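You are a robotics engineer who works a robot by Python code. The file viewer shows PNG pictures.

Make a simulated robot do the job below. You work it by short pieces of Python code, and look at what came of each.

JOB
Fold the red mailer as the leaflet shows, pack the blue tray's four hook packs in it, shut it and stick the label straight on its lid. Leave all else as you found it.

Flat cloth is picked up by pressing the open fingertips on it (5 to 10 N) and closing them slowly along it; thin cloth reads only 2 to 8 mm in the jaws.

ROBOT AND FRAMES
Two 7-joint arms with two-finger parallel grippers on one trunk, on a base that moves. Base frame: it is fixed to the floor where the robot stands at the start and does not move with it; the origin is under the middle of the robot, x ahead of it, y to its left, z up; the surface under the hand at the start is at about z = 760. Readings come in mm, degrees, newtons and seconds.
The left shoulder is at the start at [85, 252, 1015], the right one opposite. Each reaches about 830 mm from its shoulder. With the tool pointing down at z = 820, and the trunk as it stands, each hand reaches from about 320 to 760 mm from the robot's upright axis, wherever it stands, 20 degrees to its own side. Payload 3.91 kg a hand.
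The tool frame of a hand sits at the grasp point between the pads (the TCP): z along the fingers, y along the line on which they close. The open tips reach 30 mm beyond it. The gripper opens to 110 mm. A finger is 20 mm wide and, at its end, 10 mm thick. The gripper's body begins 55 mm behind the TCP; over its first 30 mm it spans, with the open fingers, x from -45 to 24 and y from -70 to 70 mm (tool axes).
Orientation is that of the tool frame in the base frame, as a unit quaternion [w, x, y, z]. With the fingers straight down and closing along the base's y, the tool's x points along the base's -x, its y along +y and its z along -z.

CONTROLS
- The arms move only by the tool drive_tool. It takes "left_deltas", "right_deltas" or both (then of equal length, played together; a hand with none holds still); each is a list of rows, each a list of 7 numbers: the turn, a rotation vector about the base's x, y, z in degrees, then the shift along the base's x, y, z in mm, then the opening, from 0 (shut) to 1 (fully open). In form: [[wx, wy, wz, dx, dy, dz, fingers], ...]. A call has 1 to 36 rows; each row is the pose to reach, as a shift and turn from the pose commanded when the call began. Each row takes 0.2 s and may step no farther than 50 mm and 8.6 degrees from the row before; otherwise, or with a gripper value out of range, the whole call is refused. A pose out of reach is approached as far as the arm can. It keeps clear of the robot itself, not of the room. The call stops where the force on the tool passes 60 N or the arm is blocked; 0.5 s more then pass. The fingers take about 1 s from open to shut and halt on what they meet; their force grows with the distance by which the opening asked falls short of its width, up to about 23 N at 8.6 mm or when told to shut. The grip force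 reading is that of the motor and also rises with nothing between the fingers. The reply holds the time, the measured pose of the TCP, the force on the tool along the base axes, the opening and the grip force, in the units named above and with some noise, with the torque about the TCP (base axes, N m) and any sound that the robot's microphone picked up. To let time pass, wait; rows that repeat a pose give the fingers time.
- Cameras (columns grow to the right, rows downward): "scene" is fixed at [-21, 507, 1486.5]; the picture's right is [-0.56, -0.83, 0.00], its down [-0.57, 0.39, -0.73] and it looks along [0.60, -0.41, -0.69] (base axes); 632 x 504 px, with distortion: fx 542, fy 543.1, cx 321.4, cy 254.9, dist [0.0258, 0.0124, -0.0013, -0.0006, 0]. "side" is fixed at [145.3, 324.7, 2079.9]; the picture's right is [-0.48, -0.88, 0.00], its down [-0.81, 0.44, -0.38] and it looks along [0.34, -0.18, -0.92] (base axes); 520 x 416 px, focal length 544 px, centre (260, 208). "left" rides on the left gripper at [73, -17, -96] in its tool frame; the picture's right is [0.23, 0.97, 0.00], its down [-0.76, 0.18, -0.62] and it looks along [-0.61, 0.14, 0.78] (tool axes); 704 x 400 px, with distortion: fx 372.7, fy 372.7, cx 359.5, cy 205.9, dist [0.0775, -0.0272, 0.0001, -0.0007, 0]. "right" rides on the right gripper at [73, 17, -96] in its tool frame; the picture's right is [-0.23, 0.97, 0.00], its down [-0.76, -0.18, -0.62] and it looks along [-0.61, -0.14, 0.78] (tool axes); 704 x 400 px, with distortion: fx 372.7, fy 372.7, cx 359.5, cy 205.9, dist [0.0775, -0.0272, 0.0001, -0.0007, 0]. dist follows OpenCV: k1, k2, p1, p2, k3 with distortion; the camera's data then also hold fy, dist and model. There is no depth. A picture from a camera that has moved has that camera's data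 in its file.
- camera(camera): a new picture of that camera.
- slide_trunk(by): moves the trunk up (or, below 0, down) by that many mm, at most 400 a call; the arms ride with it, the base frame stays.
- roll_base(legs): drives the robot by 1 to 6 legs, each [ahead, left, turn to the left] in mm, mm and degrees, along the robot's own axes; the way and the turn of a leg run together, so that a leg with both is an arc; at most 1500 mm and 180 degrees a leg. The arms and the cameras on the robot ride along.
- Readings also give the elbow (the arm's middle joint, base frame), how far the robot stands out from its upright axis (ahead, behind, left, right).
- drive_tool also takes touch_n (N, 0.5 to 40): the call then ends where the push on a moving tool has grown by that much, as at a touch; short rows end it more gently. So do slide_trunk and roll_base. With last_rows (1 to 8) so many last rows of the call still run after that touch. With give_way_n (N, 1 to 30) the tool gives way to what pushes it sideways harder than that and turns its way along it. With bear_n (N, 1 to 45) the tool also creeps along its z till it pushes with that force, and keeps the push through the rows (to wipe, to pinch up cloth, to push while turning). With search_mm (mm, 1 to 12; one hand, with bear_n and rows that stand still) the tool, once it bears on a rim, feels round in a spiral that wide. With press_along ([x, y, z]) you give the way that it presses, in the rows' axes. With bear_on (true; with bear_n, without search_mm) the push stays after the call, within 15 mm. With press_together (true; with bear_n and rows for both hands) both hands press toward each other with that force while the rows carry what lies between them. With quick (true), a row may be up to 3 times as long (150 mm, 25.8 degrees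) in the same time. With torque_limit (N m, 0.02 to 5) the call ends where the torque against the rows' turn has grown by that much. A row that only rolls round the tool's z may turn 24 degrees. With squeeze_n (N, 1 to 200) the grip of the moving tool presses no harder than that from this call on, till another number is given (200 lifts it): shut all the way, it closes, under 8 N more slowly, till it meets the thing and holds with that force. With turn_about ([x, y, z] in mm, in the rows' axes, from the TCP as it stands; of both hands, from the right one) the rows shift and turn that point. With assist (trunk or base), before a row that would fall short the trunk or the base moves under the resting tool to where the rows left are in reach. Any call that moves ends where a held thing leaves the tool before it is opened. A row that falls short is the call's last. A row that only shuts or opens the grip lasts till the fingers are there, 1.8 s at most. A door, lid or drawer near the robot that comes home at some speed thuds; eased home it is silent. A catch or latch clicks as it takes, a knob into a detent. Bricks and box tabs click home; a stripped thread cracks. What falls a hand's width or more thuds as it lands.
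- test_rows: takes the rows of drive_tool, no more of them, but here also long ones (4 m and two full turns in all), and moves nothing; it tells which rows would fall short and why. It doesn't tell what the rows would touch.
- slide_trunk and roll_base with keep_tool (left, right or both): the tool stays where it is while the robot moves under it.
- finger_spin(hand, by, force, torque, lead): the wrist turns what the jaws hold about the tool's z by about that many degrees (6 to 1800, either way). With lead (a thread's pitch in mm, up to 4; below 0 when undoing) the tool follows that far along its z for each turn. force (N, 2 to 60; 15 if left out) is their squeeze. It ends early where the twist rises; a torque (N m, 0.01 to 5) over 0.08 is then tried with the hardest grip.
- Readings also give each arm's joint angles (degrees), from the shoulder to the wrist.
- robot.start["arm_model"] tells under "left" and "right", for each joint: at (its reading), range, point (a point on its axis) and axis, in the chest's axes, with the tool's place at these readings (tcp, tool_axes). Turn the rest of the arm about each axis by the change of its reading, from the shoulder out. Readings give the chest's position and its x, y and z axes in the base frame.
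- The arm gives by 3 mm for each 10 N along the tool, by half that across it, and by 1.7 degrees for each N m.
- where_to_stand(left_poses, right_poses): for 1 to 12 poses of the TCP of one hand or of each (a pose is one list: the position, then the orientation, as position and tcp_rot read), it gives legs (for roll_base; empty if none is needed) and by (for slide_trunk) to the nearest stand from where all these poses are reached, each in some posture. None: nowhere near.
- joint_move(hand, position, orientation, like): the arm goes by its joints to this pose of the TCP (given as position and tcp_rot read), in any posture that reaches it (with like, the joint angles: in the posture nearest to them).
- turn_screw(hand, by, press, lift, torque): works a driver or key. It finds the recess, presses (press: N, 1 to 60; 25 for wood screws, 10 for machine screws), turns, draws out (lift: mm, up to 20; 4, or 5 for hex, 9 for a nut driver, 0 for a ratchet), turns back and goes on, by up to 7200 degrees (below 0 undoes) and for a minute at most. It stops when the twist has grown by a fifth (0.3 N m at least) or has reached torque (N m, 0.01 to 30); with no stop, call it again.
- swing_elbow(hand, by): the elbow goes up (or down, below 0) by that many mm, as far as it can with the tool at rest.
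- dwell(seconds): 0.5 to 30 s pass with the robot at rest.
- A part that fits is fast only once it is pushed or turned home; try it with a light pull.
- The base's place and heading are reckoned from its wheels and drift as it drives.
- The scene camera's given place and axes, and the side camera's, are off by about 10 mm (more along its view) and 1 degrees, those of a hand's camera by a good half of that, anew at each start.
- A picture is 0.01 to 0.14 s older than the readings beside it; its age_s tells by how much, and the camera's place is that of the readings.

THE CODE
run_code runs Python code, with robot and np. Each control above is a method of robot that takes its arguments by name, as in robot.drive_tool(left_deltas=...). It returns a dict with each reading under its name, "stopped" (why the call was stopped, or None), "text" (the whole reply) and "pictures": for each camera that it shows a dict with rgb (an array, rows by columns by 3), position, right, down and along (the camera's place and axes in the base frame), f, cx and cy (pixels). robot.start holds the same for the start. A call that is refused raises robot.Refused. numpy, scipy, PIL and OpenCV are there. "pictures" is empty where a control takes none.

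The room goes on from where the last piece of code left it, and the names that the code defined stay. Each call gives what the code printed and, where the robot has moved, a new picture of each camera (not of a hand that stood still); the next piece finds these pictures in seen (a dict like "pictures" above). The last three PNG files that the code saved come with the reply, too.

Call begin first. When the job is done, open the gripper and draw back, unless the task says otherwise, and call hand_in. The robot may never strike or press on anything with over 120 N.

Request:
begin()

```text
The code runs in /workdir/runs/start0.
time: 0.0
left_position: [444.2, 424.6, 923.0]
left_tcp_rot: [0.0, 0.0, 1.0, 0.0]
left_force: [0.4, -0.4, 0.6]
left_wrist_torque: [0.02, -0.01, 0.03]
left_width: 109.9
left_finger_force: 0.0
left_joint angles: [98.2, 72.4, -40.4, 111.6, 91.4, -115.2, 36.2]
left_elbow: [200.2, 562.7, 982.5]
right_position: [452.1, -72.4, 984.2]
right_tcp_rot: [0.001, 0.0, 1.0, 0.0]
right_force: [0.4, -0.5, 0.3]
right_wrist_torque: [0.0, 0.02, 0.01]
right_width: 110.0
right_finger_force: 0.0
right_joint angles: [126.9, 20.8, -64.1, 104.6, 99.0, -115.2, 86.2]
right_elbow: [405.4, -343.6, 1039.7]
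trunk travel left (down, up): [-275.0, 239.0]
robot x, y, heading: [-1.2, -1.7, 0.0]
stands out: [504.0, 319.0, 638.0, 414.0]
chest position: [68.7, -0.5, 1026.6]
chest axes: [[0.82, 0.0, -0.5723], [0.0, 1.0, 0.0], [0.5723, 0.0, 0.82]]
at 0 s; pictures: scene, right, left, side
```

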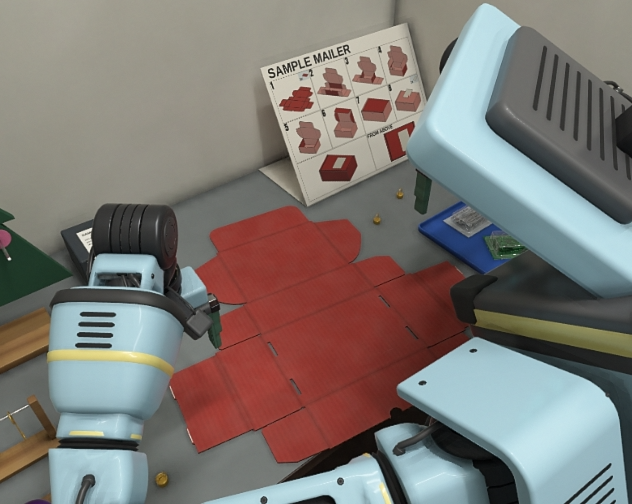

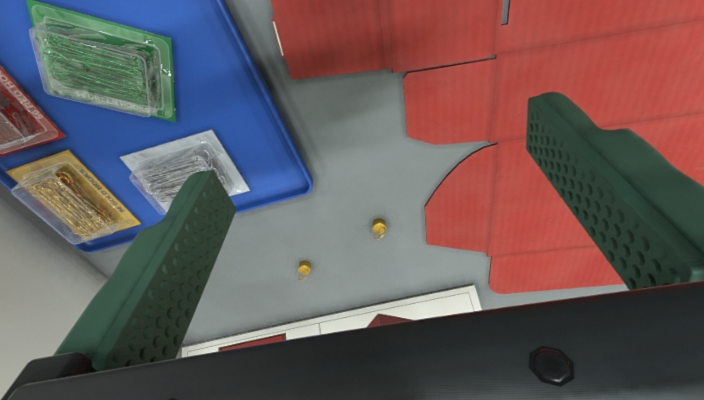

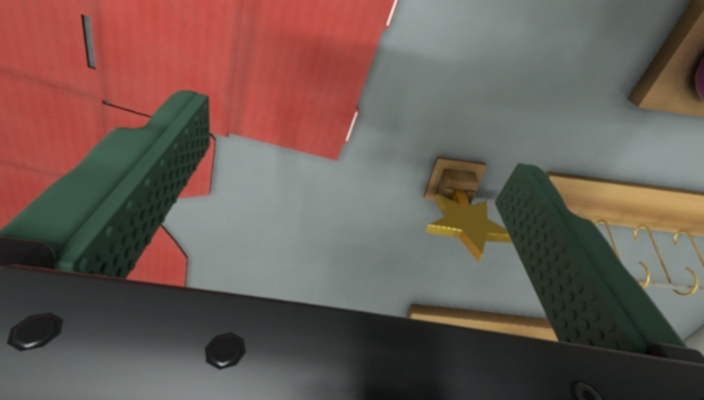

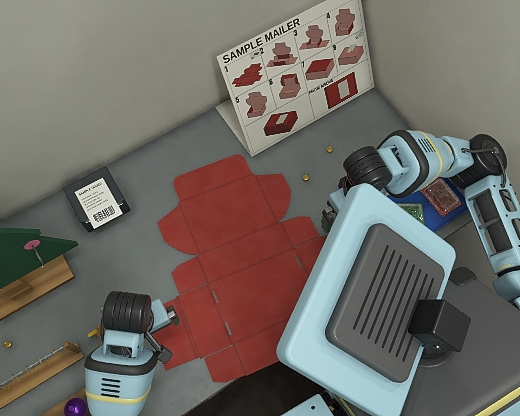

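```python
import numpy as np, cv2, os
from PIL import Image
print(robot.start.keys())
for k,v in robot.start.items():
    if k not in('pictures','text'): print(k, v)
P=robot.start['pictures']
for c,p in P.items():
    print(c,{k:(v if k!='rgb' else v.shape) for k,v in p.items()})
def crop(p,x0,y0,x1,y1,s,name):
    im=Image.fromarray(p['rgb'] if isinstance(p,dict) else p).crop((x0,y0,x1,y1))
    im=im.resize((int((x1-x0)*s),int((y1-y0)*s)),Image.LANCZOS); im.save(name)
crop(P['scene'],250,10,440,215,5,'a.png')
crop(P['side'],205,0,385,160,6,'b.png')
crop(P['scene'],150,190,500,480,3,'c.png')
print(os.getcwd(), os.listdir('.'))
```

```text
dict_keys(['stopped', 'text', 'time', 'left_position', 'left_tcp_rot', 'left_force', 'left_wrist_torque', 'left_width', 'left_finger_force', 'left_joint angles', 'left_elbow', 'right_position', 'right_tcp_rot', 'right_force', 'right_wrist_torque', 'right_width', 'right_finger_force', 'right_joint angles', 'right_elbow', 'trunk travel left (down, up)', 'robot x, y, heading', 'stands out', 'chest position', 'chest axes', 'pictures', 'arm_model'])
stopped None
time 0.0
left_position [444.2, 424.6, 923.0]
left_tcp_rot [0.0, 0.0, 1.0, 0.0]
left_force [0.4, -0.4, 0.6]
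left_wrist_torque [0.02, -0.01, 0.03]
left_width 109.9
left_finger_force 0.0
left_joint angles [98.2, 72.4, -40.4, 111.6, 91.4, -115.2, 36.2]
left_elbow [200.2, 562.7, 982.5]
right_position [452.1, -72.4, 984.2]
right_tcp_rot [0.001, 0.0, 1.0, 0.0]
right_force [0.4, -0.5, 0.3]
right_wrist_torque [0.0, 0.02, 0.01]
right_width 110.0
right_finger_force 0.0
right_joint angles [126.9, 20.8, -64.1, 104.6, 99.0, -115.2, 86.2]
right_elbow [405.4, -343.6, 1039.7]
trunk travel left (down, up) [-275.0, 239.0]
robot x, y, heading [-1.2, -1.7, 0.0]
stands out [504.0, 319.0, 638.0, 414.0]
chest position [68.7, -0.5, 1026.6]
chest axes [[0.82, 0.0, -0.5723], [0.0, 1.0, 0.0], [0.5723, 0.0, 0.82]]
arm_model {'left': {'at': [98.22, 72.36, -40.37, 111.64, 91.37, -115.17, 36.15], 'range': [[-66.0, 170.0], [-23.0, 147.0], [-147.0, 147.0], [2.0, 144.0], [-164.0, 164.0], [-115.0, 115.0], [-172.0, 172.0]], 'point': [[20.0, 182.0, 0.0], [20.0, 252.0, 0.0], [49.9, 347.1, 4.3], [134.8, 563.3, 39.7], [183.8, 535.2, 125.6], [258.1, 423.7, 285.8], [289.6, 423.7, 240.7]], 'axis': [[0.0, -1.0, 0.0], [-0.143, 0.0, 0.9897], [-0.2998, -0.953, -0.0433], [0.8113, -0.2308, -0.5372], [-0.356, 0.5339, -0.767], [-0.4831, -0.8077, -0.338], [-0.5726, -0.0006, 0.8198]], 'slides': [False, False, False, False, False, False, False], 'tcp': [366.9, 423.8, 130.1], 'tool_axes': [[-0.8198, -0.0004, -0.5726], [-0.0006, 1.0, 0.0003], [0.5726, 0.0006, -0.8198]]}, 'right': {'at': [126.88, 20.83, -64.1, 104.6, 98.99, -115.17, 86.17], 'range': [[-66.0, 170.0], [-23.0, 147.0], [-147.0, 147.0], [2.0, 144.0], [-164.0, 164.0], [-115.0, 115.0], [-172.0, 172.0]], 'point': [[20.0, -182.0, 0.0], [20.0, -252.0, 0.0], [94.6, -287.5, 56.0], [268.6, -345.1, 202.9], [271.2, -260.3, 260.9], [230.5, -71.6, 340.7], [262.1, -71.6, 295.7]], 'axis':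 [[0.0, -1.0, 0.0], [0.6001, 0.0, -0.7999], [0.7477, -0.3555, 0.5609], [-0.664, -0.4082, 0.6264], [-0.1945, 0.9033, 0.3824], [0.8169, -0.0666, 0.5729], [0.5742, -0.0005, -0.8187]], 'slides': [False, False, False, False, False, False, False], 'tcp': [339.6, -71.7, 185.2], 'tool_axes': [[-0.8187, -0.0001, -0.5742], [0.0002, 1.0, -0.0005], [0.5742, -0.0005, -0.8187]]}}
scene {'position': array([ -21. ,  507. , 1486.5]), 'right': array([-0.5623, -0.827 ,  0.    ]), 'down': array([-0.568 ,  0.3862, -0.7268]), 'along': array([ 0.601 , -0.4087, -0.6868]), 'f': 542.0, 'cx': 321.4, 'cy': 254.9, 'fy': 543.1, 'dist': array([ 0.0258,  0.0124, -0.0013, -0.0006,  0.    ]), 'model': 'radial', 'age_s': 0.035, 'rgb': (504, 632, 3)}
right {'position': array([ 380.1,  -53.6, 1079.2]), 'right': array([ 2.271e-01,  9.739e-01, -4.000e-04]), 'down': array([ 0.7599, -0.1769,  0.6255]), 'along': array([ 0.609 , -0.1423, -0.7803]), 'f': 372.7, 'cx': 359.5, 'cy': 205.9, 'fy': 372.7, 'dist': array([ 0.0775, -0.0272,  0.0001, -0.0007,  0.    ]), 'model': 'radial', 'age_s': 0.039, 'rgb': (400, 704, 3)}
left {'position': array([ 371.3,  406.4, 1018.2]), 'right': array([-0.2278,  0.9737,  0.0021]), 'down': array([0.7616, 0.1768, 0.6234]), 'along': array([ 0.6066,  0.1436, -0.7819]), 'f': 372.7, 'cx': 359.5, 'cy': 205.9, 'fy': 372.7, 'dist': array([ 0.0775, -0.0272,  0.0001, -0.0007,  0.    ]), 'model': 'radial', 'age_s': 0.048, 'rgb': (400, 704, 3)}
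side {'position': array([ 145.3,  324.7, 2079.9]), 'right': array([-0.48  , -0.8773,  0.    ]), 'down': array([-0.8099,  0.4431, -0.3842]), 'along': array([ 0.337 , -0.1844, -0.9233]), 'f': 544.4, 'cx': 260.0, 'cy': 208.0, 'age_s': 0.021, 'rgb': (416, 520, 3)}
/workdir/runs/start0 ['now.json', '.link', '.new', 'a.png', '.mark', 'c.png', '.shown', 'printed.txt', 'pics', 'b.png']
at 0 s; pictures: a.png, b.png, c.png
```

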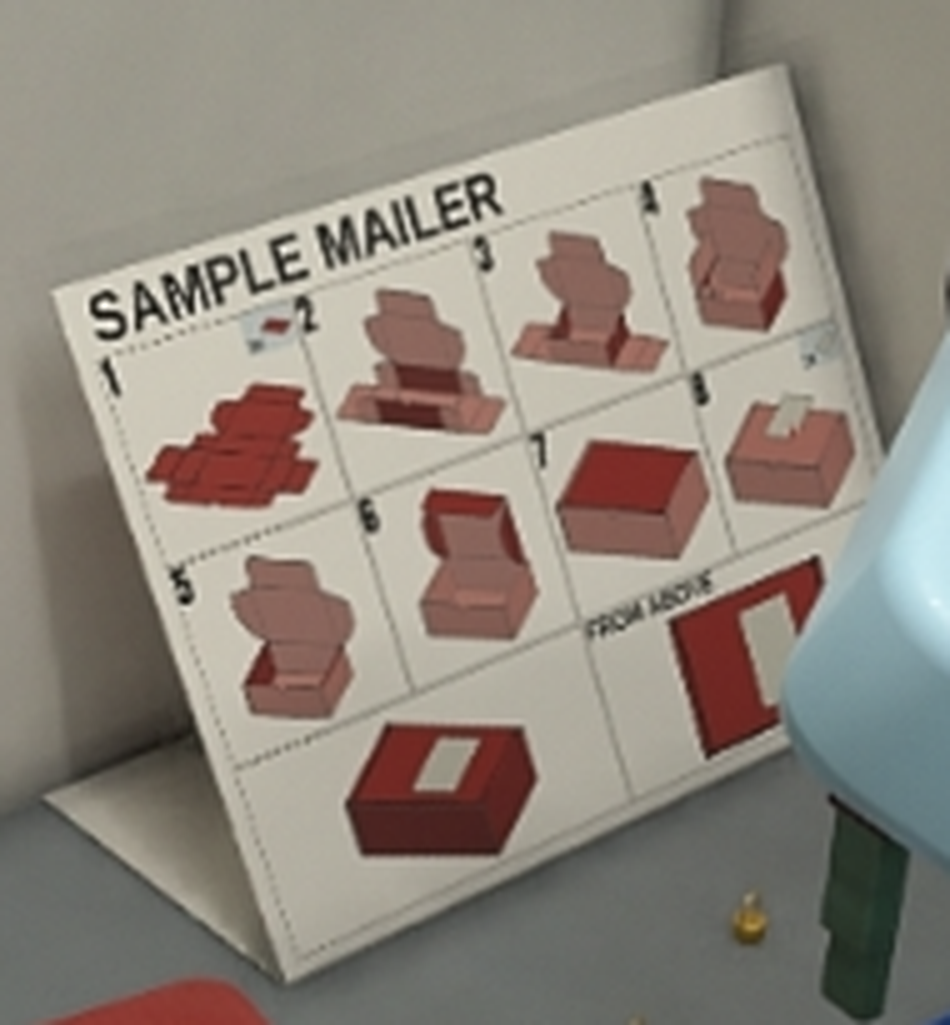

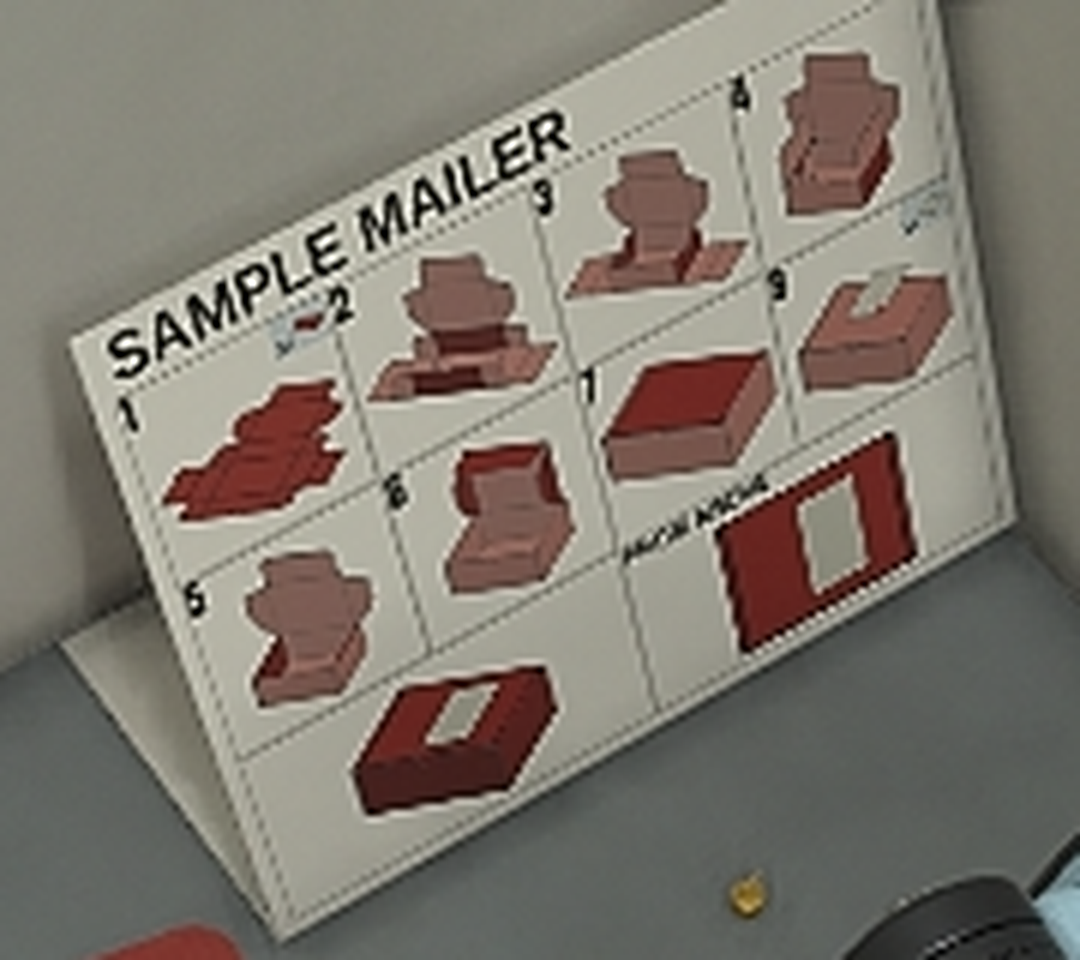

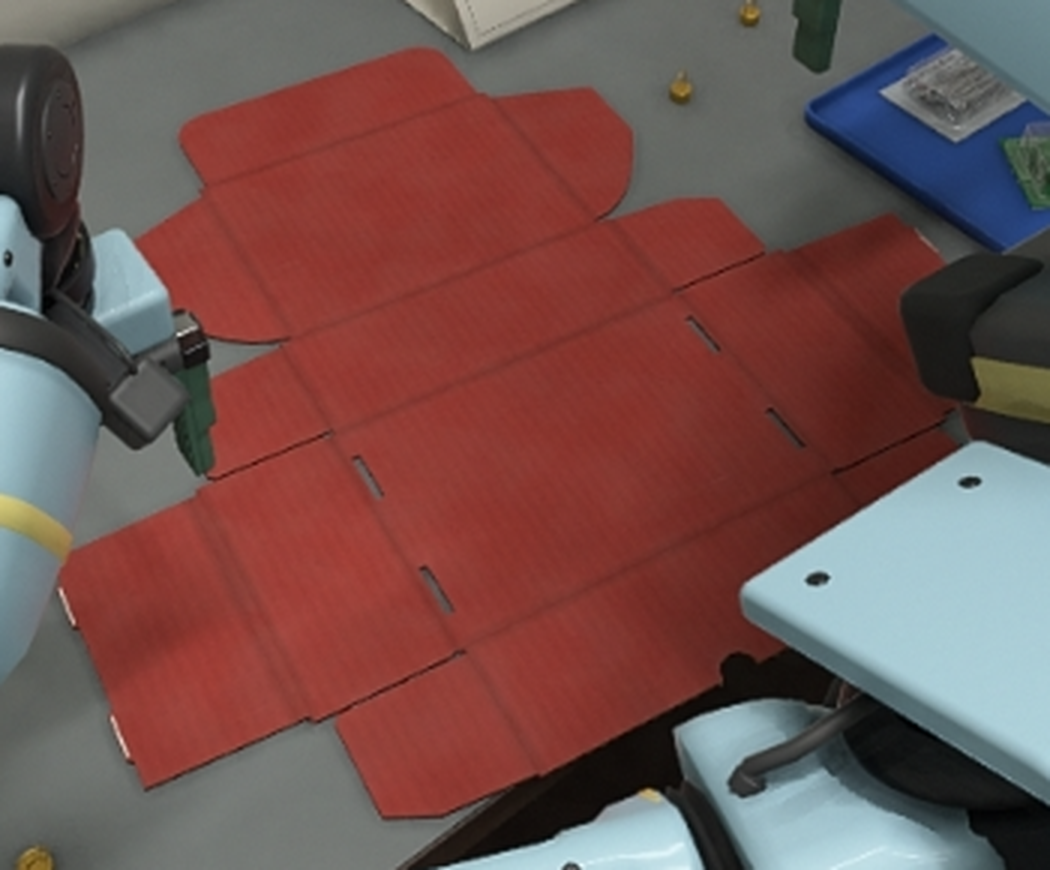

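```python
from scipy.spatial.transform import Rotation as Rot
import time
def Kd(p):
    K=np.array([[p['f'],0,p['cx']],[0,p.get('fy',p['f']),p['cy']],[0,0,1.]])
    d=np.array(p.get('dist',np.zeros(5)),float)
    return K,d
def camR(p): return np.array([p['right'],p['down'],p['along']],float)
def proj(p,X):
    X=np.atleast_2d(np.array(X,float)); K,d=Kd(p)
    Y=(X-p['position'])@camR(p).T
    x=Y[:,0]/Y[:,2]; y=Y[:,1]/Y[:,2]; r2=x*x+y*y
    k=1+d[0]*r2+d[1]*r2*r2+d[4]*r2**3
    xd=x*k+2*d[2]*x*y+d[3]*(r2+2*x*x); yd=y*k+d[2]*(r2+2*y*y)+2*d[3]*x*y
    uv=np.stack([K[0,0]*xd+K[0,2],K[1,1]*yd+K[1,2]],1)
    uv[(Y[:,2]<=1)|(r2>2.2)]=-1e4
    return uv
def ray(p,uv):
    K,d=Kd(p)
    n=cv2.undistortPoints(np.array(uv,float).reshape(-1,1,2),K,d).reshape(-1,2)
    v=np.c_[n,np.ones(len(n))]@camR(p)
    return v/np.linalg.norm(v,axis=1)[:,None]
def unproj(p,uv,z=760):
    v=ray(p,uv); t=(z-p['position'][2])/v[:,2]
    return p['position']+v*t[:,None]
def ortho(p,x0,x1,y0,y1,z=760,s=1.0,grid=50,name=None):
    H=int((x1-x0)*s);W=int((y1-y0)*s)
    xs=x1-(np.arange(H)+.5)/s; ys=y1-(np.arange(W)+.5)/s
    X,Y=np.meshgrid(xs,ys,indexing='ij')
    uv=proj(p,np.stack([X.ravel(),Y.ravel(),np.full(X.size,z)],1)).astype(np.float32)
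    im=cv2.remap(p['rgb'],uv[:,0].reshape(H,W),uv[:,1].reshape(H,W),cv2.INTER_CUBIC)
    im=np.ascontiguousarray(im)
    if grid:
        ov=im.copy()
        for x in range(int(np.ceil(x0/grid))*grid,int(x1)+1,grid):
            r=int((x1-x)*s); cv2.line(ov,(0,r),(W,r),(255,255,0),1); cv2.putText(im,str(x),(2,r-2),0,0.4,(0,255,255),1);cv2.putText(ov,str(x),(2,r-2),0,0.4,(0,255,255),1)
        for y in range(int(np.ceil(y0/grid))*grid,int(y1)+1,grid):
            c=int((y1-y)*s); cv2.line(ov,(c,0),(c,H),(255,255,0),1); cv2.putText(im,str(y),(c+2,12),0,0.4,(0,255,255),1);cv2.putText(ov,str(y),(c+2,12),0,0.4,(0,255,255),1)
        im=cv2.addWeighted(im,.7,ov,.3,0)
    if name: Image.fromarray(im).save(name)
    return im
ortho(P['scene'],150,950,-450,750,s=1.0,name='a.png')
ortho(P['side'],150,950,-450,850,s=1.0,name='b.png')
```

```text
at 0 s; pictures: a.png, b.png
```

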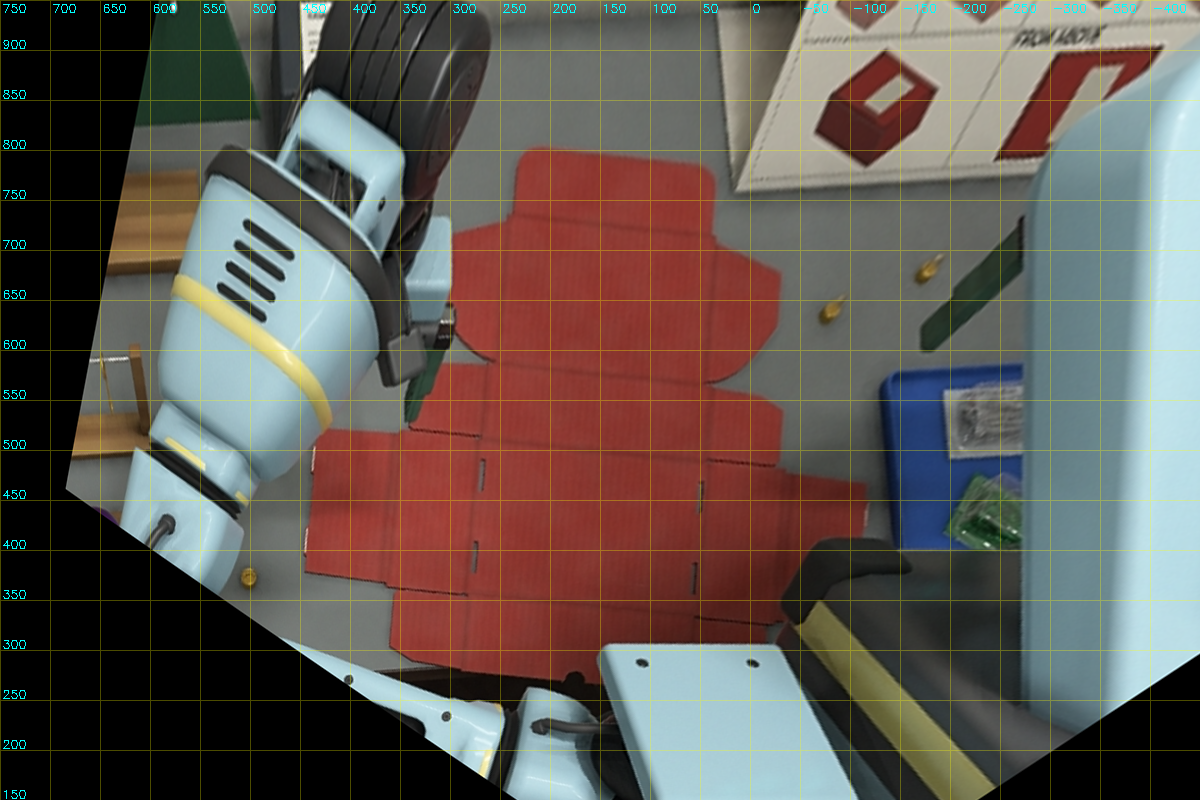

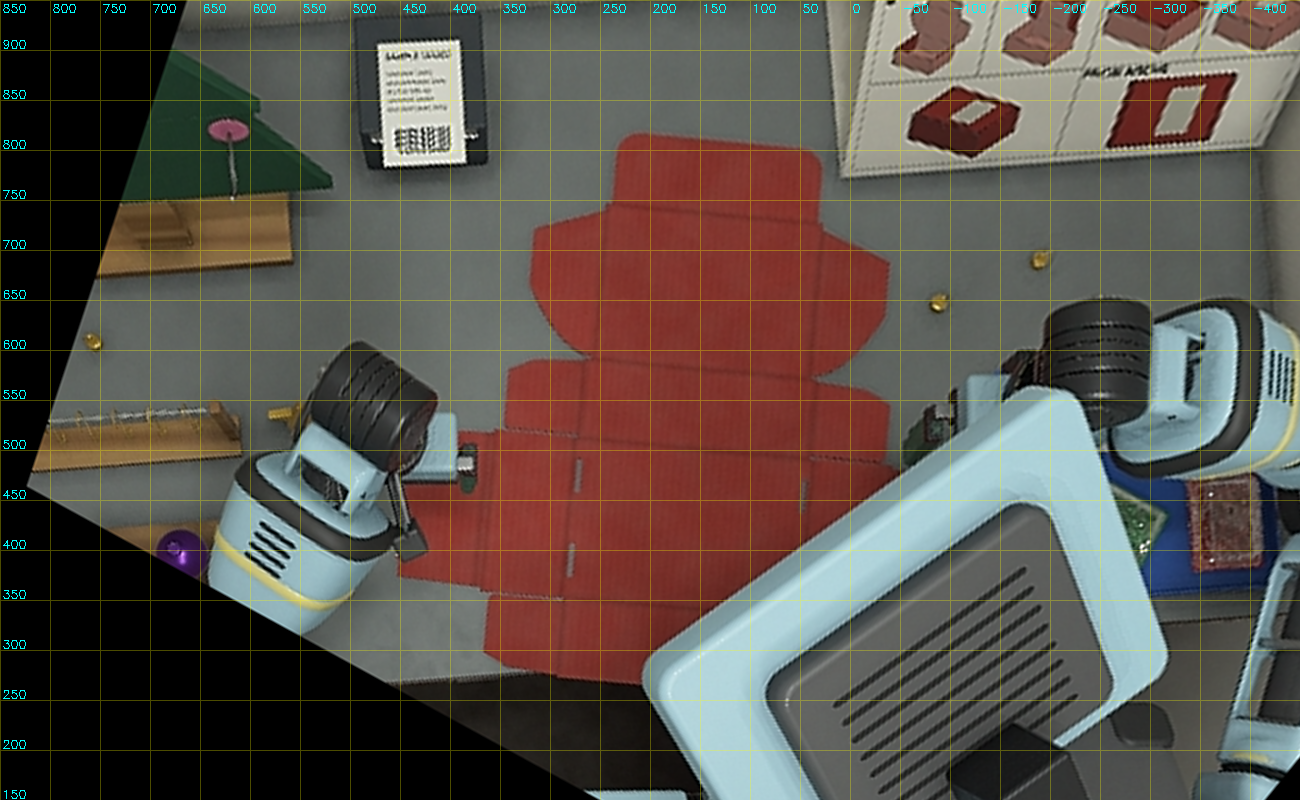

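```python
S={'last':robot.start}
def q2R(q): return Rot.from_quat([q[1],q[2],q[3],q[0]]).as_matrix()
def R2q(R):
    q=Rot.from_matrix(R).as_quat(); return [q[3],q[0],q[1],q[2]]
RD=np.diag([-1.,1,-1])
def rx(a): return Rot.from_euler('x',a,degrees=True).as_matrix()
def ry(a): return Rot.from_euler('y',a,degrees=True).as_matrix()
def rz(a): return Rot.from_euler('z',a,degrees=True).as_matrix()
G={'left':1.0,'right':1.0}
def upd(r):
    S['last']={**S['last'],**r}; return r
def pose(h):
    r=S['last']; return np.array(r[h+'_position'],float), q2R(r[h+'_tcp_rot'])
def st(h=None):
    r=S['last']
    for k in ([h] if h else ['left','right']):
        p,R=pose(k)
        print(k,'p',p,'z',R[:,2].round(2),'y',R[:,1].round(2),'F',r[k+'_force'],'T',r[k+'_wrist_torque'],'w',r[k+'_width'],'gf',r[k+'_finger_force'],'J',r[k+'_joint angles'],'el',r[k+'_elbow'])
    print('t',r['time'],'stopped',r['stopped'])
def interp(p0,R0,g0,wps,step=30,astep=7):
    out=[]
    for (p,R,g) in wps:
        p=p0 if p is None else np.array(p,float); R=R0 if R is None else R; g=g0 if g is None else g
        rv=Rot.from_matrix(R@R0.T).as_rotvec()
        n=max(1,int(np.ceil(np.linalg.norm(p-p0)/step-1e-6)),int(np.ceil(np.degrees(np.linalg.norm(rv))/astep-1e-6)))
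        for i in range(1,n+1):
            out.append((p0+(p-p0)*i/n, Rot.from_rotvec(rv*i/n).as_matrix()@R0, g))
        p0,R0,g0=p,R,g
    return out
def torows(p0,R0,seq):
    return [[*np.degrees(Rot.from_matrix(R@R0.T).as_rotvec()).tolist(),*(p-p0).tolist(),float(g)] for p,R,g in seq]
def test(h,wps):
    p0,R0=pose(h)
    seq=interp(p0,R0,G[h],wps,step=1e5,astep=90)
    r=robot.test_rows(**{h+'_deltas':torows(p0,R0,seq)}); print(r['text']); return r
def go(h,p=None,R=None,g=None,step=30,astep=7,wps=None,**kw):
    p0,R0=pose(h)
    seq=interp(p0,R0,G[h],wps or [(p,R,g)],step,astep)
    while seq:
        part,seq=seq[:36],seq[36:]
        r=upd(robot.drive_tool(**{h+'_deltas':torows(p0,R0,part)},**kw))
        G[h]=part[-1][2]
        if r['stopped']: print('STOP',r['stopped']); break
        p0,R0=part[-1][0],part[-1][1]
    return r
def cam(c):
    r=robot.camera(camera=c); return r['pictures'][c]
test('right',[([600,-200,1020],ry(-30)@RD,1)])
r=go('right',[600,-200,1020],ry(-30)@RD,1); print(r['text'])
p=cam('right'); Image.fromarray(p['rgb'][::-1,::-1]).resize((1408,800),Image.LANCZOS).save('a.png')
```

```text
every row is in reach
STOP stopped in row 6 (right hand): the arm was blocked (forearm on something outside); the commanded pose is now the measured one
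time: 2.5
left_position: [443.1, 425.7, 923.3]
left_tcp_rot: [0.0, -0.002, 1.0, 0.001]
left_force: [0.2, -0.9, 0.8]
left_wrist_torque: [0.01, -0.01, 0.02]
left_width: 109.9
left_finger_force: 0.0
left_joint angles: [99.2, 72.5, -41.2, 111.6, 91.7, -115.1, 36.2]
left_elbow: [201.5, 565.7, 980.6]
right_position: [546.5, -130.6, 1006.8]
right_tcp_rot: [0.169, -0.013, 0.985, -0.004]
right_force: [-0.1, 0.0, -0.1]
right_wrist_torque: [-0.01, 0.02, 0.0]
right_width: 110.0
right_finger_force: 0.2
right_joint angles: [139.4, 32.4, -78.4, 102.3, 87.5, -99.8, 67.7]
right_elbow: [372.3, -404.1, 1093.2]
right joints allow a turn about the tool's z of: [100.0, -240.0]
the right forearm leant on something, up to 62 N
trunk travel left (down, up): [-273.0, 241.0]
robot x, y, heading: [-1.2, 2.1, 0.2]
stands out: [569.0, 319.0, 638.0, 474.0]
chest position: [69.0, 0.3, 1025.3]
chest axes: [[0.8191, 0.0026, -0.5737], [-0.0032, 1.0, 0.0], [0.5737, 0.0018, 0.8191]]
hardest press of base, trunk or arm so far: 60 N
stops so far: 1
stopped in row 6 (right hand): the arm was blocked (forearm on something outside); the commanded pose is now the measured one
at 2 s; hardest press of base, trunk or arm so far: 60 N; pictures: scene, right, side, a.png
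```

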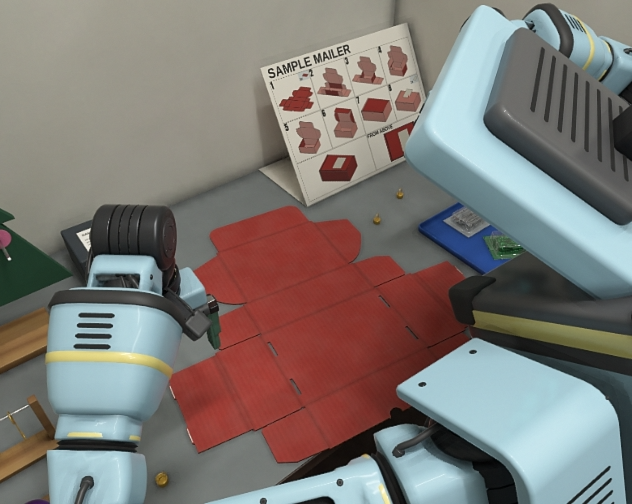

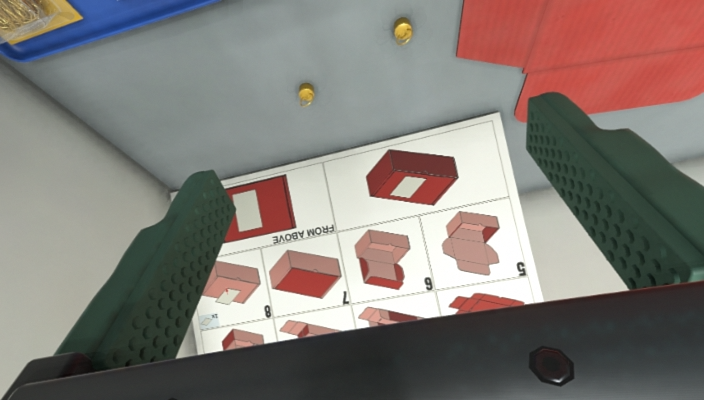

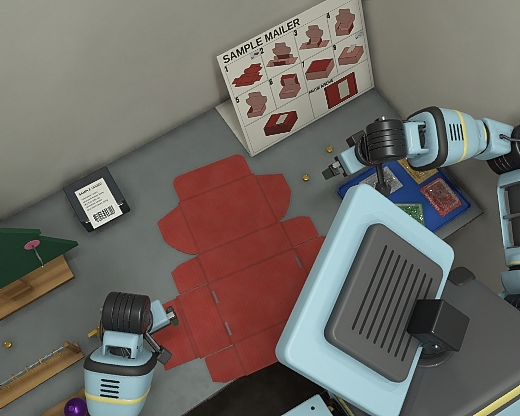

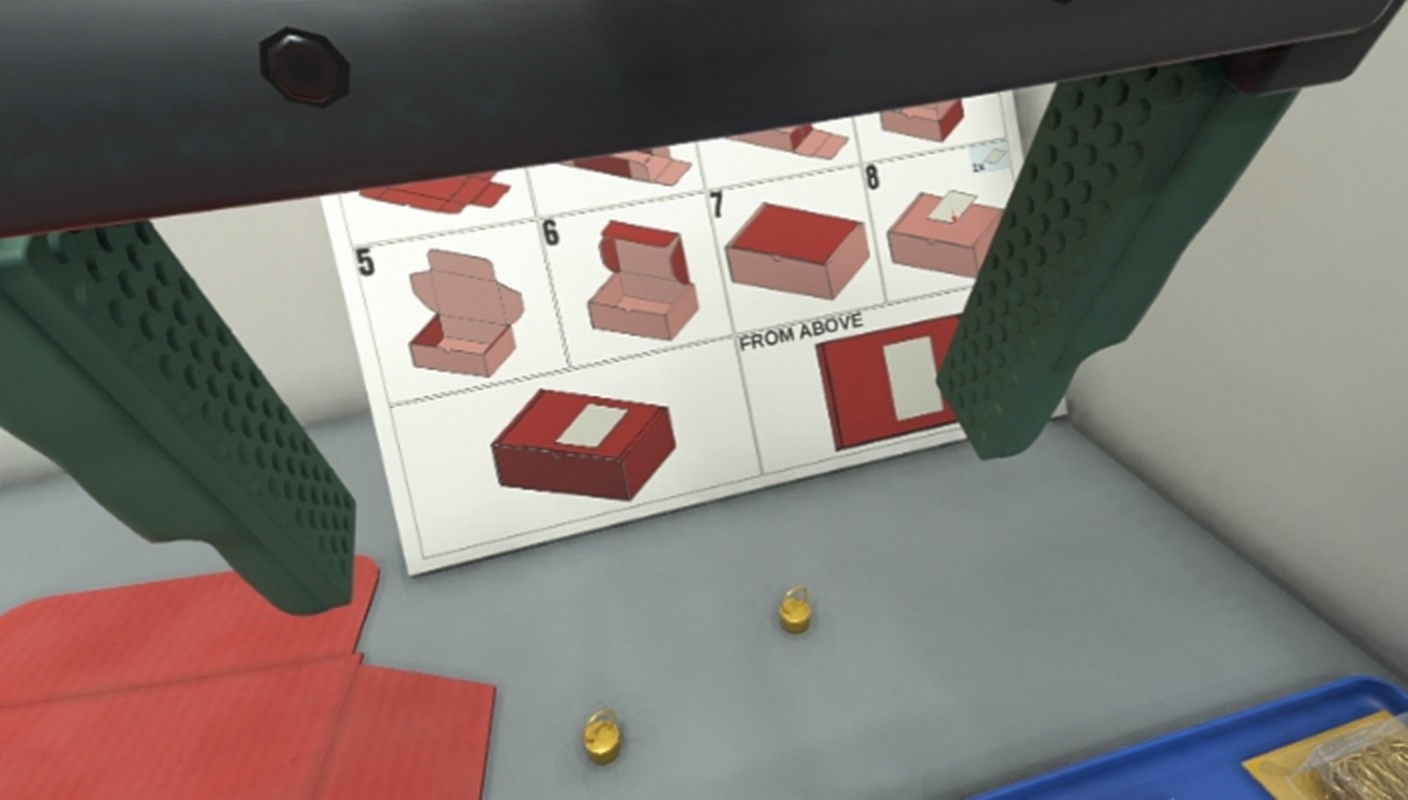

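```python
r=upd(robot.roll_base(legs=[[0,30,0]])); print(r['stopped'], r['stands out'], r['robot x, y, heading'])
st()
r=go('left',[450,360,1000],RD,1); st('left'); print(r['stands out'])
```

```text
None [569.0, 319.0, 639.0, 474.0] [-2.2, 27.7, 0.2]
left p [441.  455.2 922.7] z [ 0.  0. -1.] y [-0.  1.  0.] F [0.1, 0.0, -0.3] T [-0.02, 0.01, 0.02] w 109.9 gf 0.0 J [99.2, 72.6, -41.2, 111.6, 91.7, -115.1, 36.2] el [201.1, 592.6, 980.8]
right p [ 546.5 -103.  1006.5] z [ 0.34 -0.01 -0.94] y [-0.03  1.   -0.01] F [-0.4, 0.3, 0.0] T [-0.02, -0.03, 0.02] w 110.0 gf 0.0 J [139.4, 32.4, -78.3, 102.3, 87.4, -99.8, 67.7] el [370.7, -375.6, 1091.4]
t 3.7 stopped None
left p [ 454.7  357.8 1002.6] z [-0.  0. -1.] y [-0.  1.  0.] F [-0.2, -0.8, -0.2] T [0.01, 0.04, 0.01] w 109.9 gf 0.1 J [134.2, 60.7, -69.0, 109.8, 105.2, -115.5, 53.4] el [268.9, 558.0, 1056.1]
t 5.2 stopped None
[569.0, 319.0, 603.0, 474.0]
at 5 s; hardest press of base, trunk or arm so far: 60 N; pictures: scene, right, left, side
```

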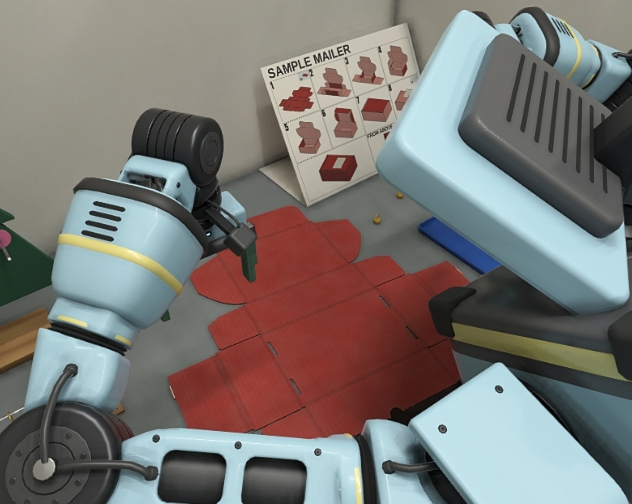

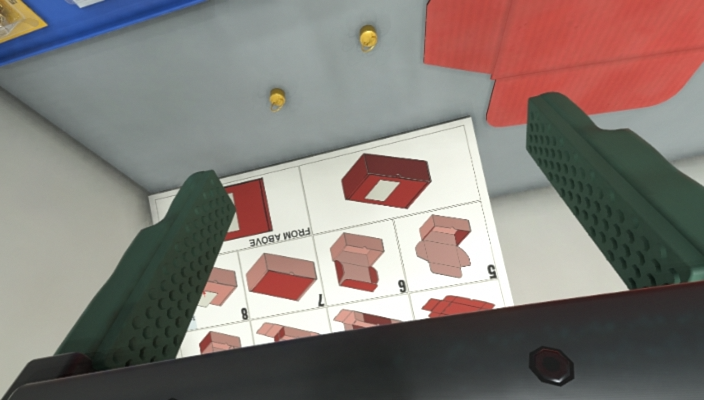

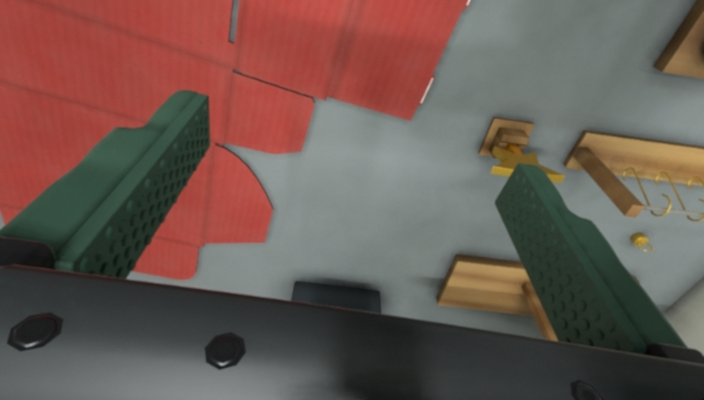

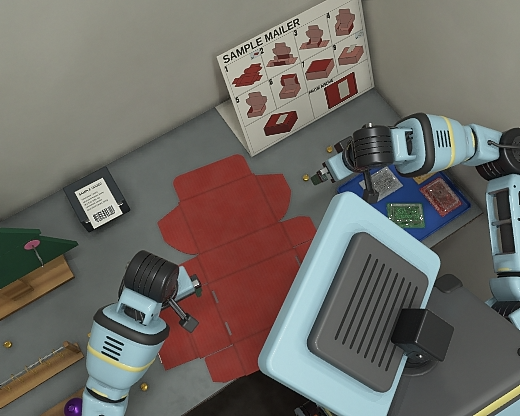

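```python
print(unproj(seen['left'],[[672,338],[700,310]]))
print(unproj(seen['right'],[[148,195],[10,88],[472,118],[520,172]]))
r=upd(robot.roll_base(legs=[[-110,110,0]])); print(r['stopped'], r['stands out'], r['robot x, y, heading'])
st()
```

```text
[[785.12638176 928.87118389 760.        ]
 [716.03351068 915.9572115  760.        ]]
[[ 827.47976609 -439.31395038  760.        ]
 [ 637.43886694 -441.41639956  760.        ]
 [ 787.85158952    3.6153322   760.        ]
 [ 917.08138927   78.84711597  760.        ]]
None [569.0, 319.0, 604.0, 474.0] [-113.7, 141.3, 0.1]
left p [ 345.9  465.5 1002.8] z [ 0.  0. -1.] y [-0.  1.  0.] F [0.1, 0.4, 0.5] T [0.01, 0.0, 0.01] w 109.9 gf 0.1 J [134.1, 60.7, -69.0, 109.8, 105.2, -115.4, 53.4] el [157.5, 665.3, 1053.2]
right p [ 437.3    6.3 1007.4] z [ 0.34 -0.01 -0.94] y [-0.03  1.   -0.01] F [0.4, 0.0, 0.7] T [0.03, -0.03, 0.0] w 110.0 gf 0.0 J [139.4, 32.4, -78.4, 102.3, 87.4, -99.8, 67.7] el [263.9, -268.8, 1095.6]
t 7.1 stopped None
at 7 s; hardest press of base, trunk or arm so far: 60 N; pictures: scene, right, left, side
```

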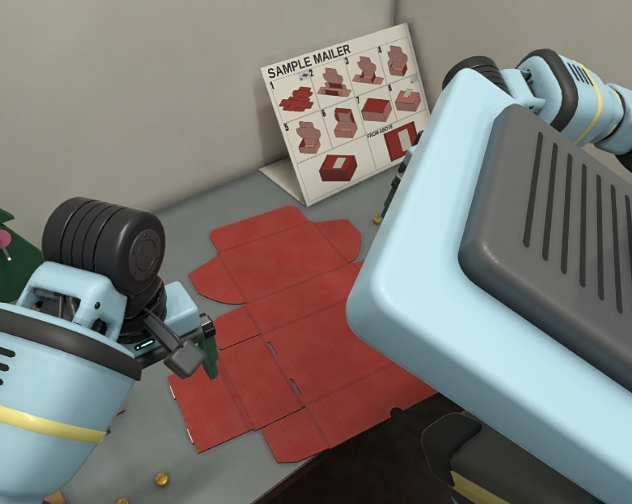

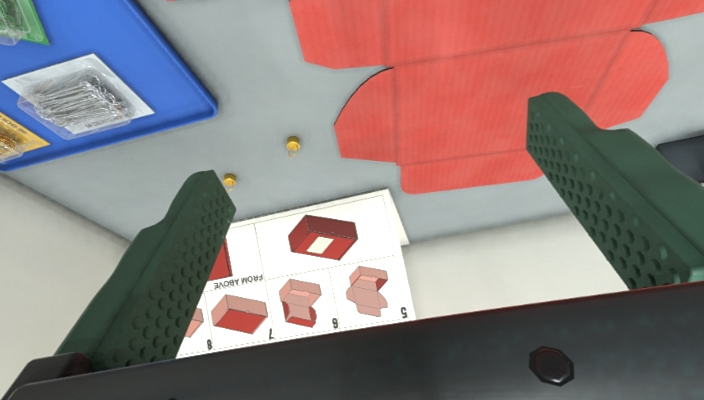

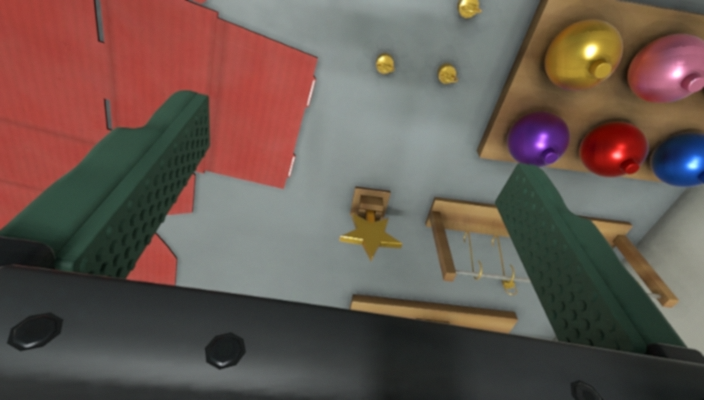

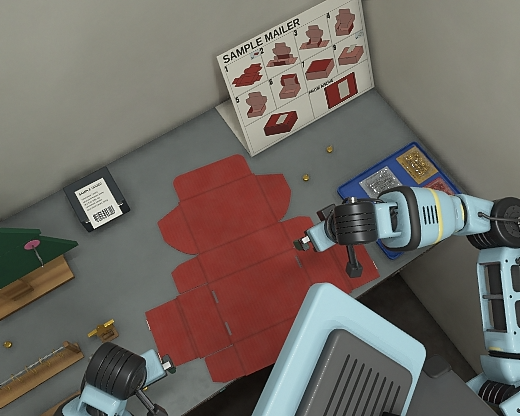

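```python
def gsafe(h,p,R,g=None,chunk=3,**kw):
    # go in short chunks, watching the right side's distance to the wall
    p0,R0=pose(h); seq=interp(p0,R0,G[h],[(p,R,g)])
    while seq:
        part,seq=seq[:chunk],seq[chunk:]
        r=upd(robot.drive_tool(**{h+'_deltas':torows(p0,R0,part)},**kw)); G[h]=part[-1][2]
        p0,R0=part[-1][0],part[-1][1]
        ry_=r['robot x, y, heading'][1]-r['stands out'][3]; ly_=r['robot x, y, heading'][1]+r['stands out'][2]
        if r['stopped'] or ry_<-400 or ly_>850: print('HALT',r['stopped'],ry_,ly_); break
    print('side reach',round(ry_),round(ly_))
    return r
r=gsafe('right',[600,-60,1060],rz(-15)@ry(-48)@RD); st('right')
p=cam('right'); Image.fromarray(p['rgb'][::-1,::-1]).resize((1408,800),Image.LANCZOS).save('a.png')
```

```text
side reach -316 744
right p [ 599.9  -59.4 1059.9] z [ 0.72 -0.19 -0.67] y [0.26 0.97 0.  ] F [0.2, 0.1, 0.1] T [-0.01, 0.0, 0.03] w 110.0 gf 0.2 J [142.9, 29.0, -86.0, 81.4, 59.4, -85.4, 66.0] el [268.6, -247.3, 1102.4]
t 9.9 stopped None
at 10 s; hardest press of base, trunk or arm so far: 60 N; pictures: scene, right, side, a.png
```

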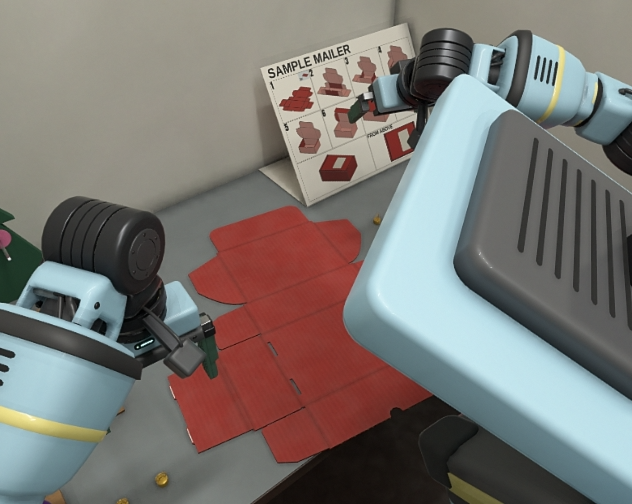

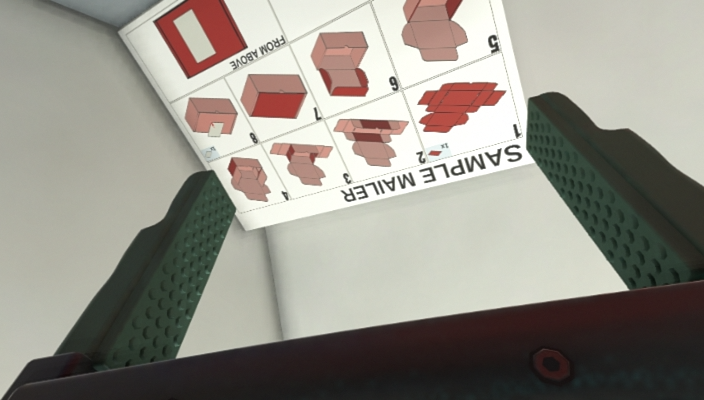

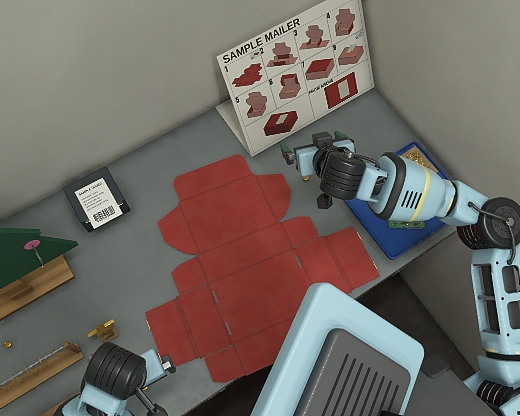

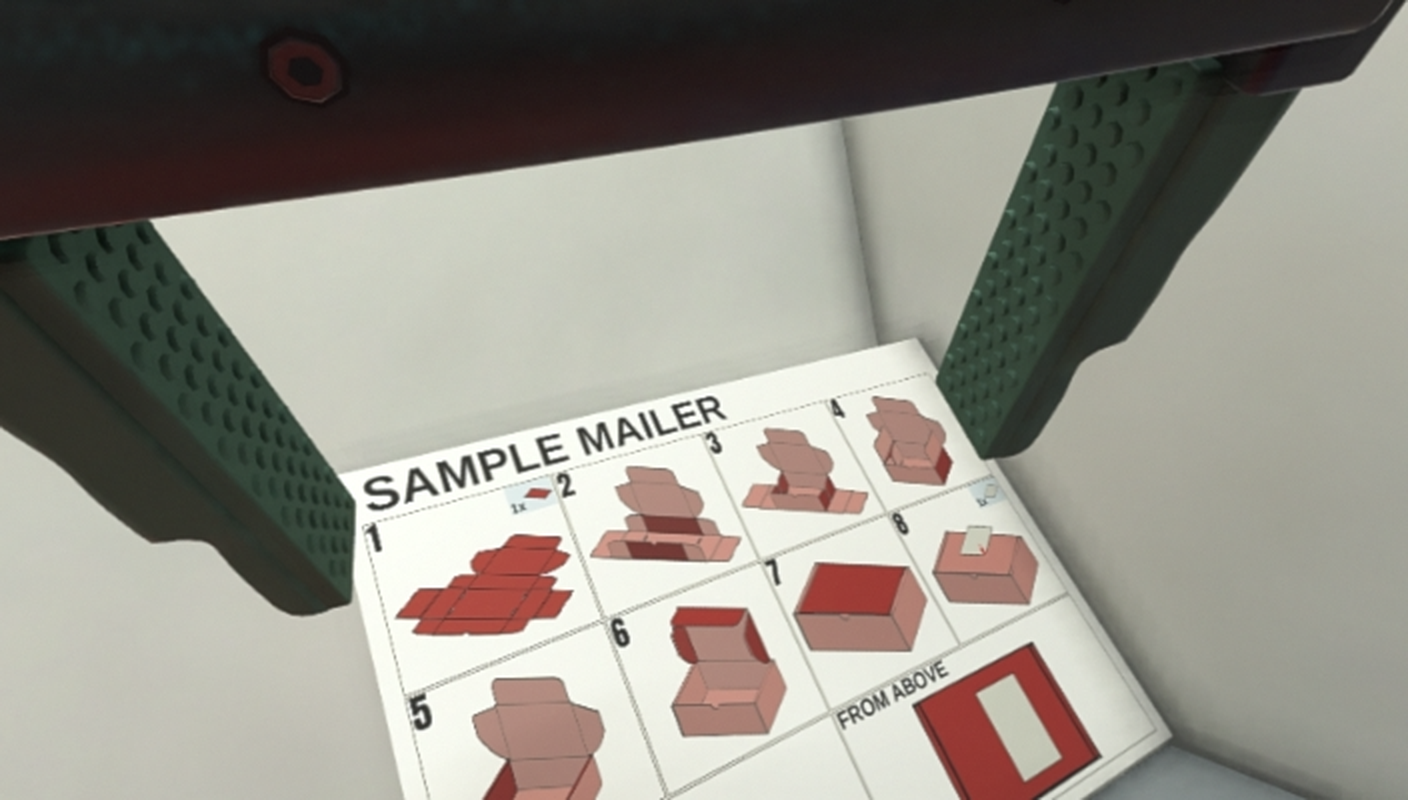

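```python
def tri(obs):
    A=np.zeros((3,3));b=np.zeros(3)
    for p,uv in obs:
        v=ray(p,[uv])[0]; M=np.eye(3)-np.outer(v,v); A+=M; b+=M@p['position']
    X=np.linalg.solve(A,b); return X.round(1),[np.round(proj(p,X)[0]-uv,1) for p,uv in obs]
print(tri([(seen['scene'],(261,68)),(seen['side'],(217,55))]))
print(tri([(seen['scene'],(407,23)),(seen['right'],(246,230))]))
r=gsafe('right',[670,-150,990],rz(-2)@ry(-42)@RD); st('right')
p=cam('right'); Image.fromarray(p['rgb'][::-1,::-1]).crop((120,100,560,400)).resize((1320,900),Image.LANCZOS).save('a.png')
```

```text
(array([946.5,   3.3, 993.6]), [array([-1.3, -0.2]), array([1.1, 0.2])])
(array([ 865. , -324.7, 1040.4]), [array([ 2.1, -0.3]), array([ 3.5, -1. ])])
side reach -336 744
right p [ 670.7 -149.7  987.9] z [ 0.67 -0.02 -0.74] y [ 0.03  1.   -0.  ] F [-0.2, -0.2, 1.1] T [0.02, 0.02, -0.02] w 110.0 gf 0.1 J [134.0, 32.9, -83.1, 62.1, 68.7, -68.0, 33.4] el [272.5, -268.7, 1054.5]
t 11.8 stopped None
at 12 s; hardest press of base, trunk or arm so far: 60 N; pictures: scene, right, side, a.png
```

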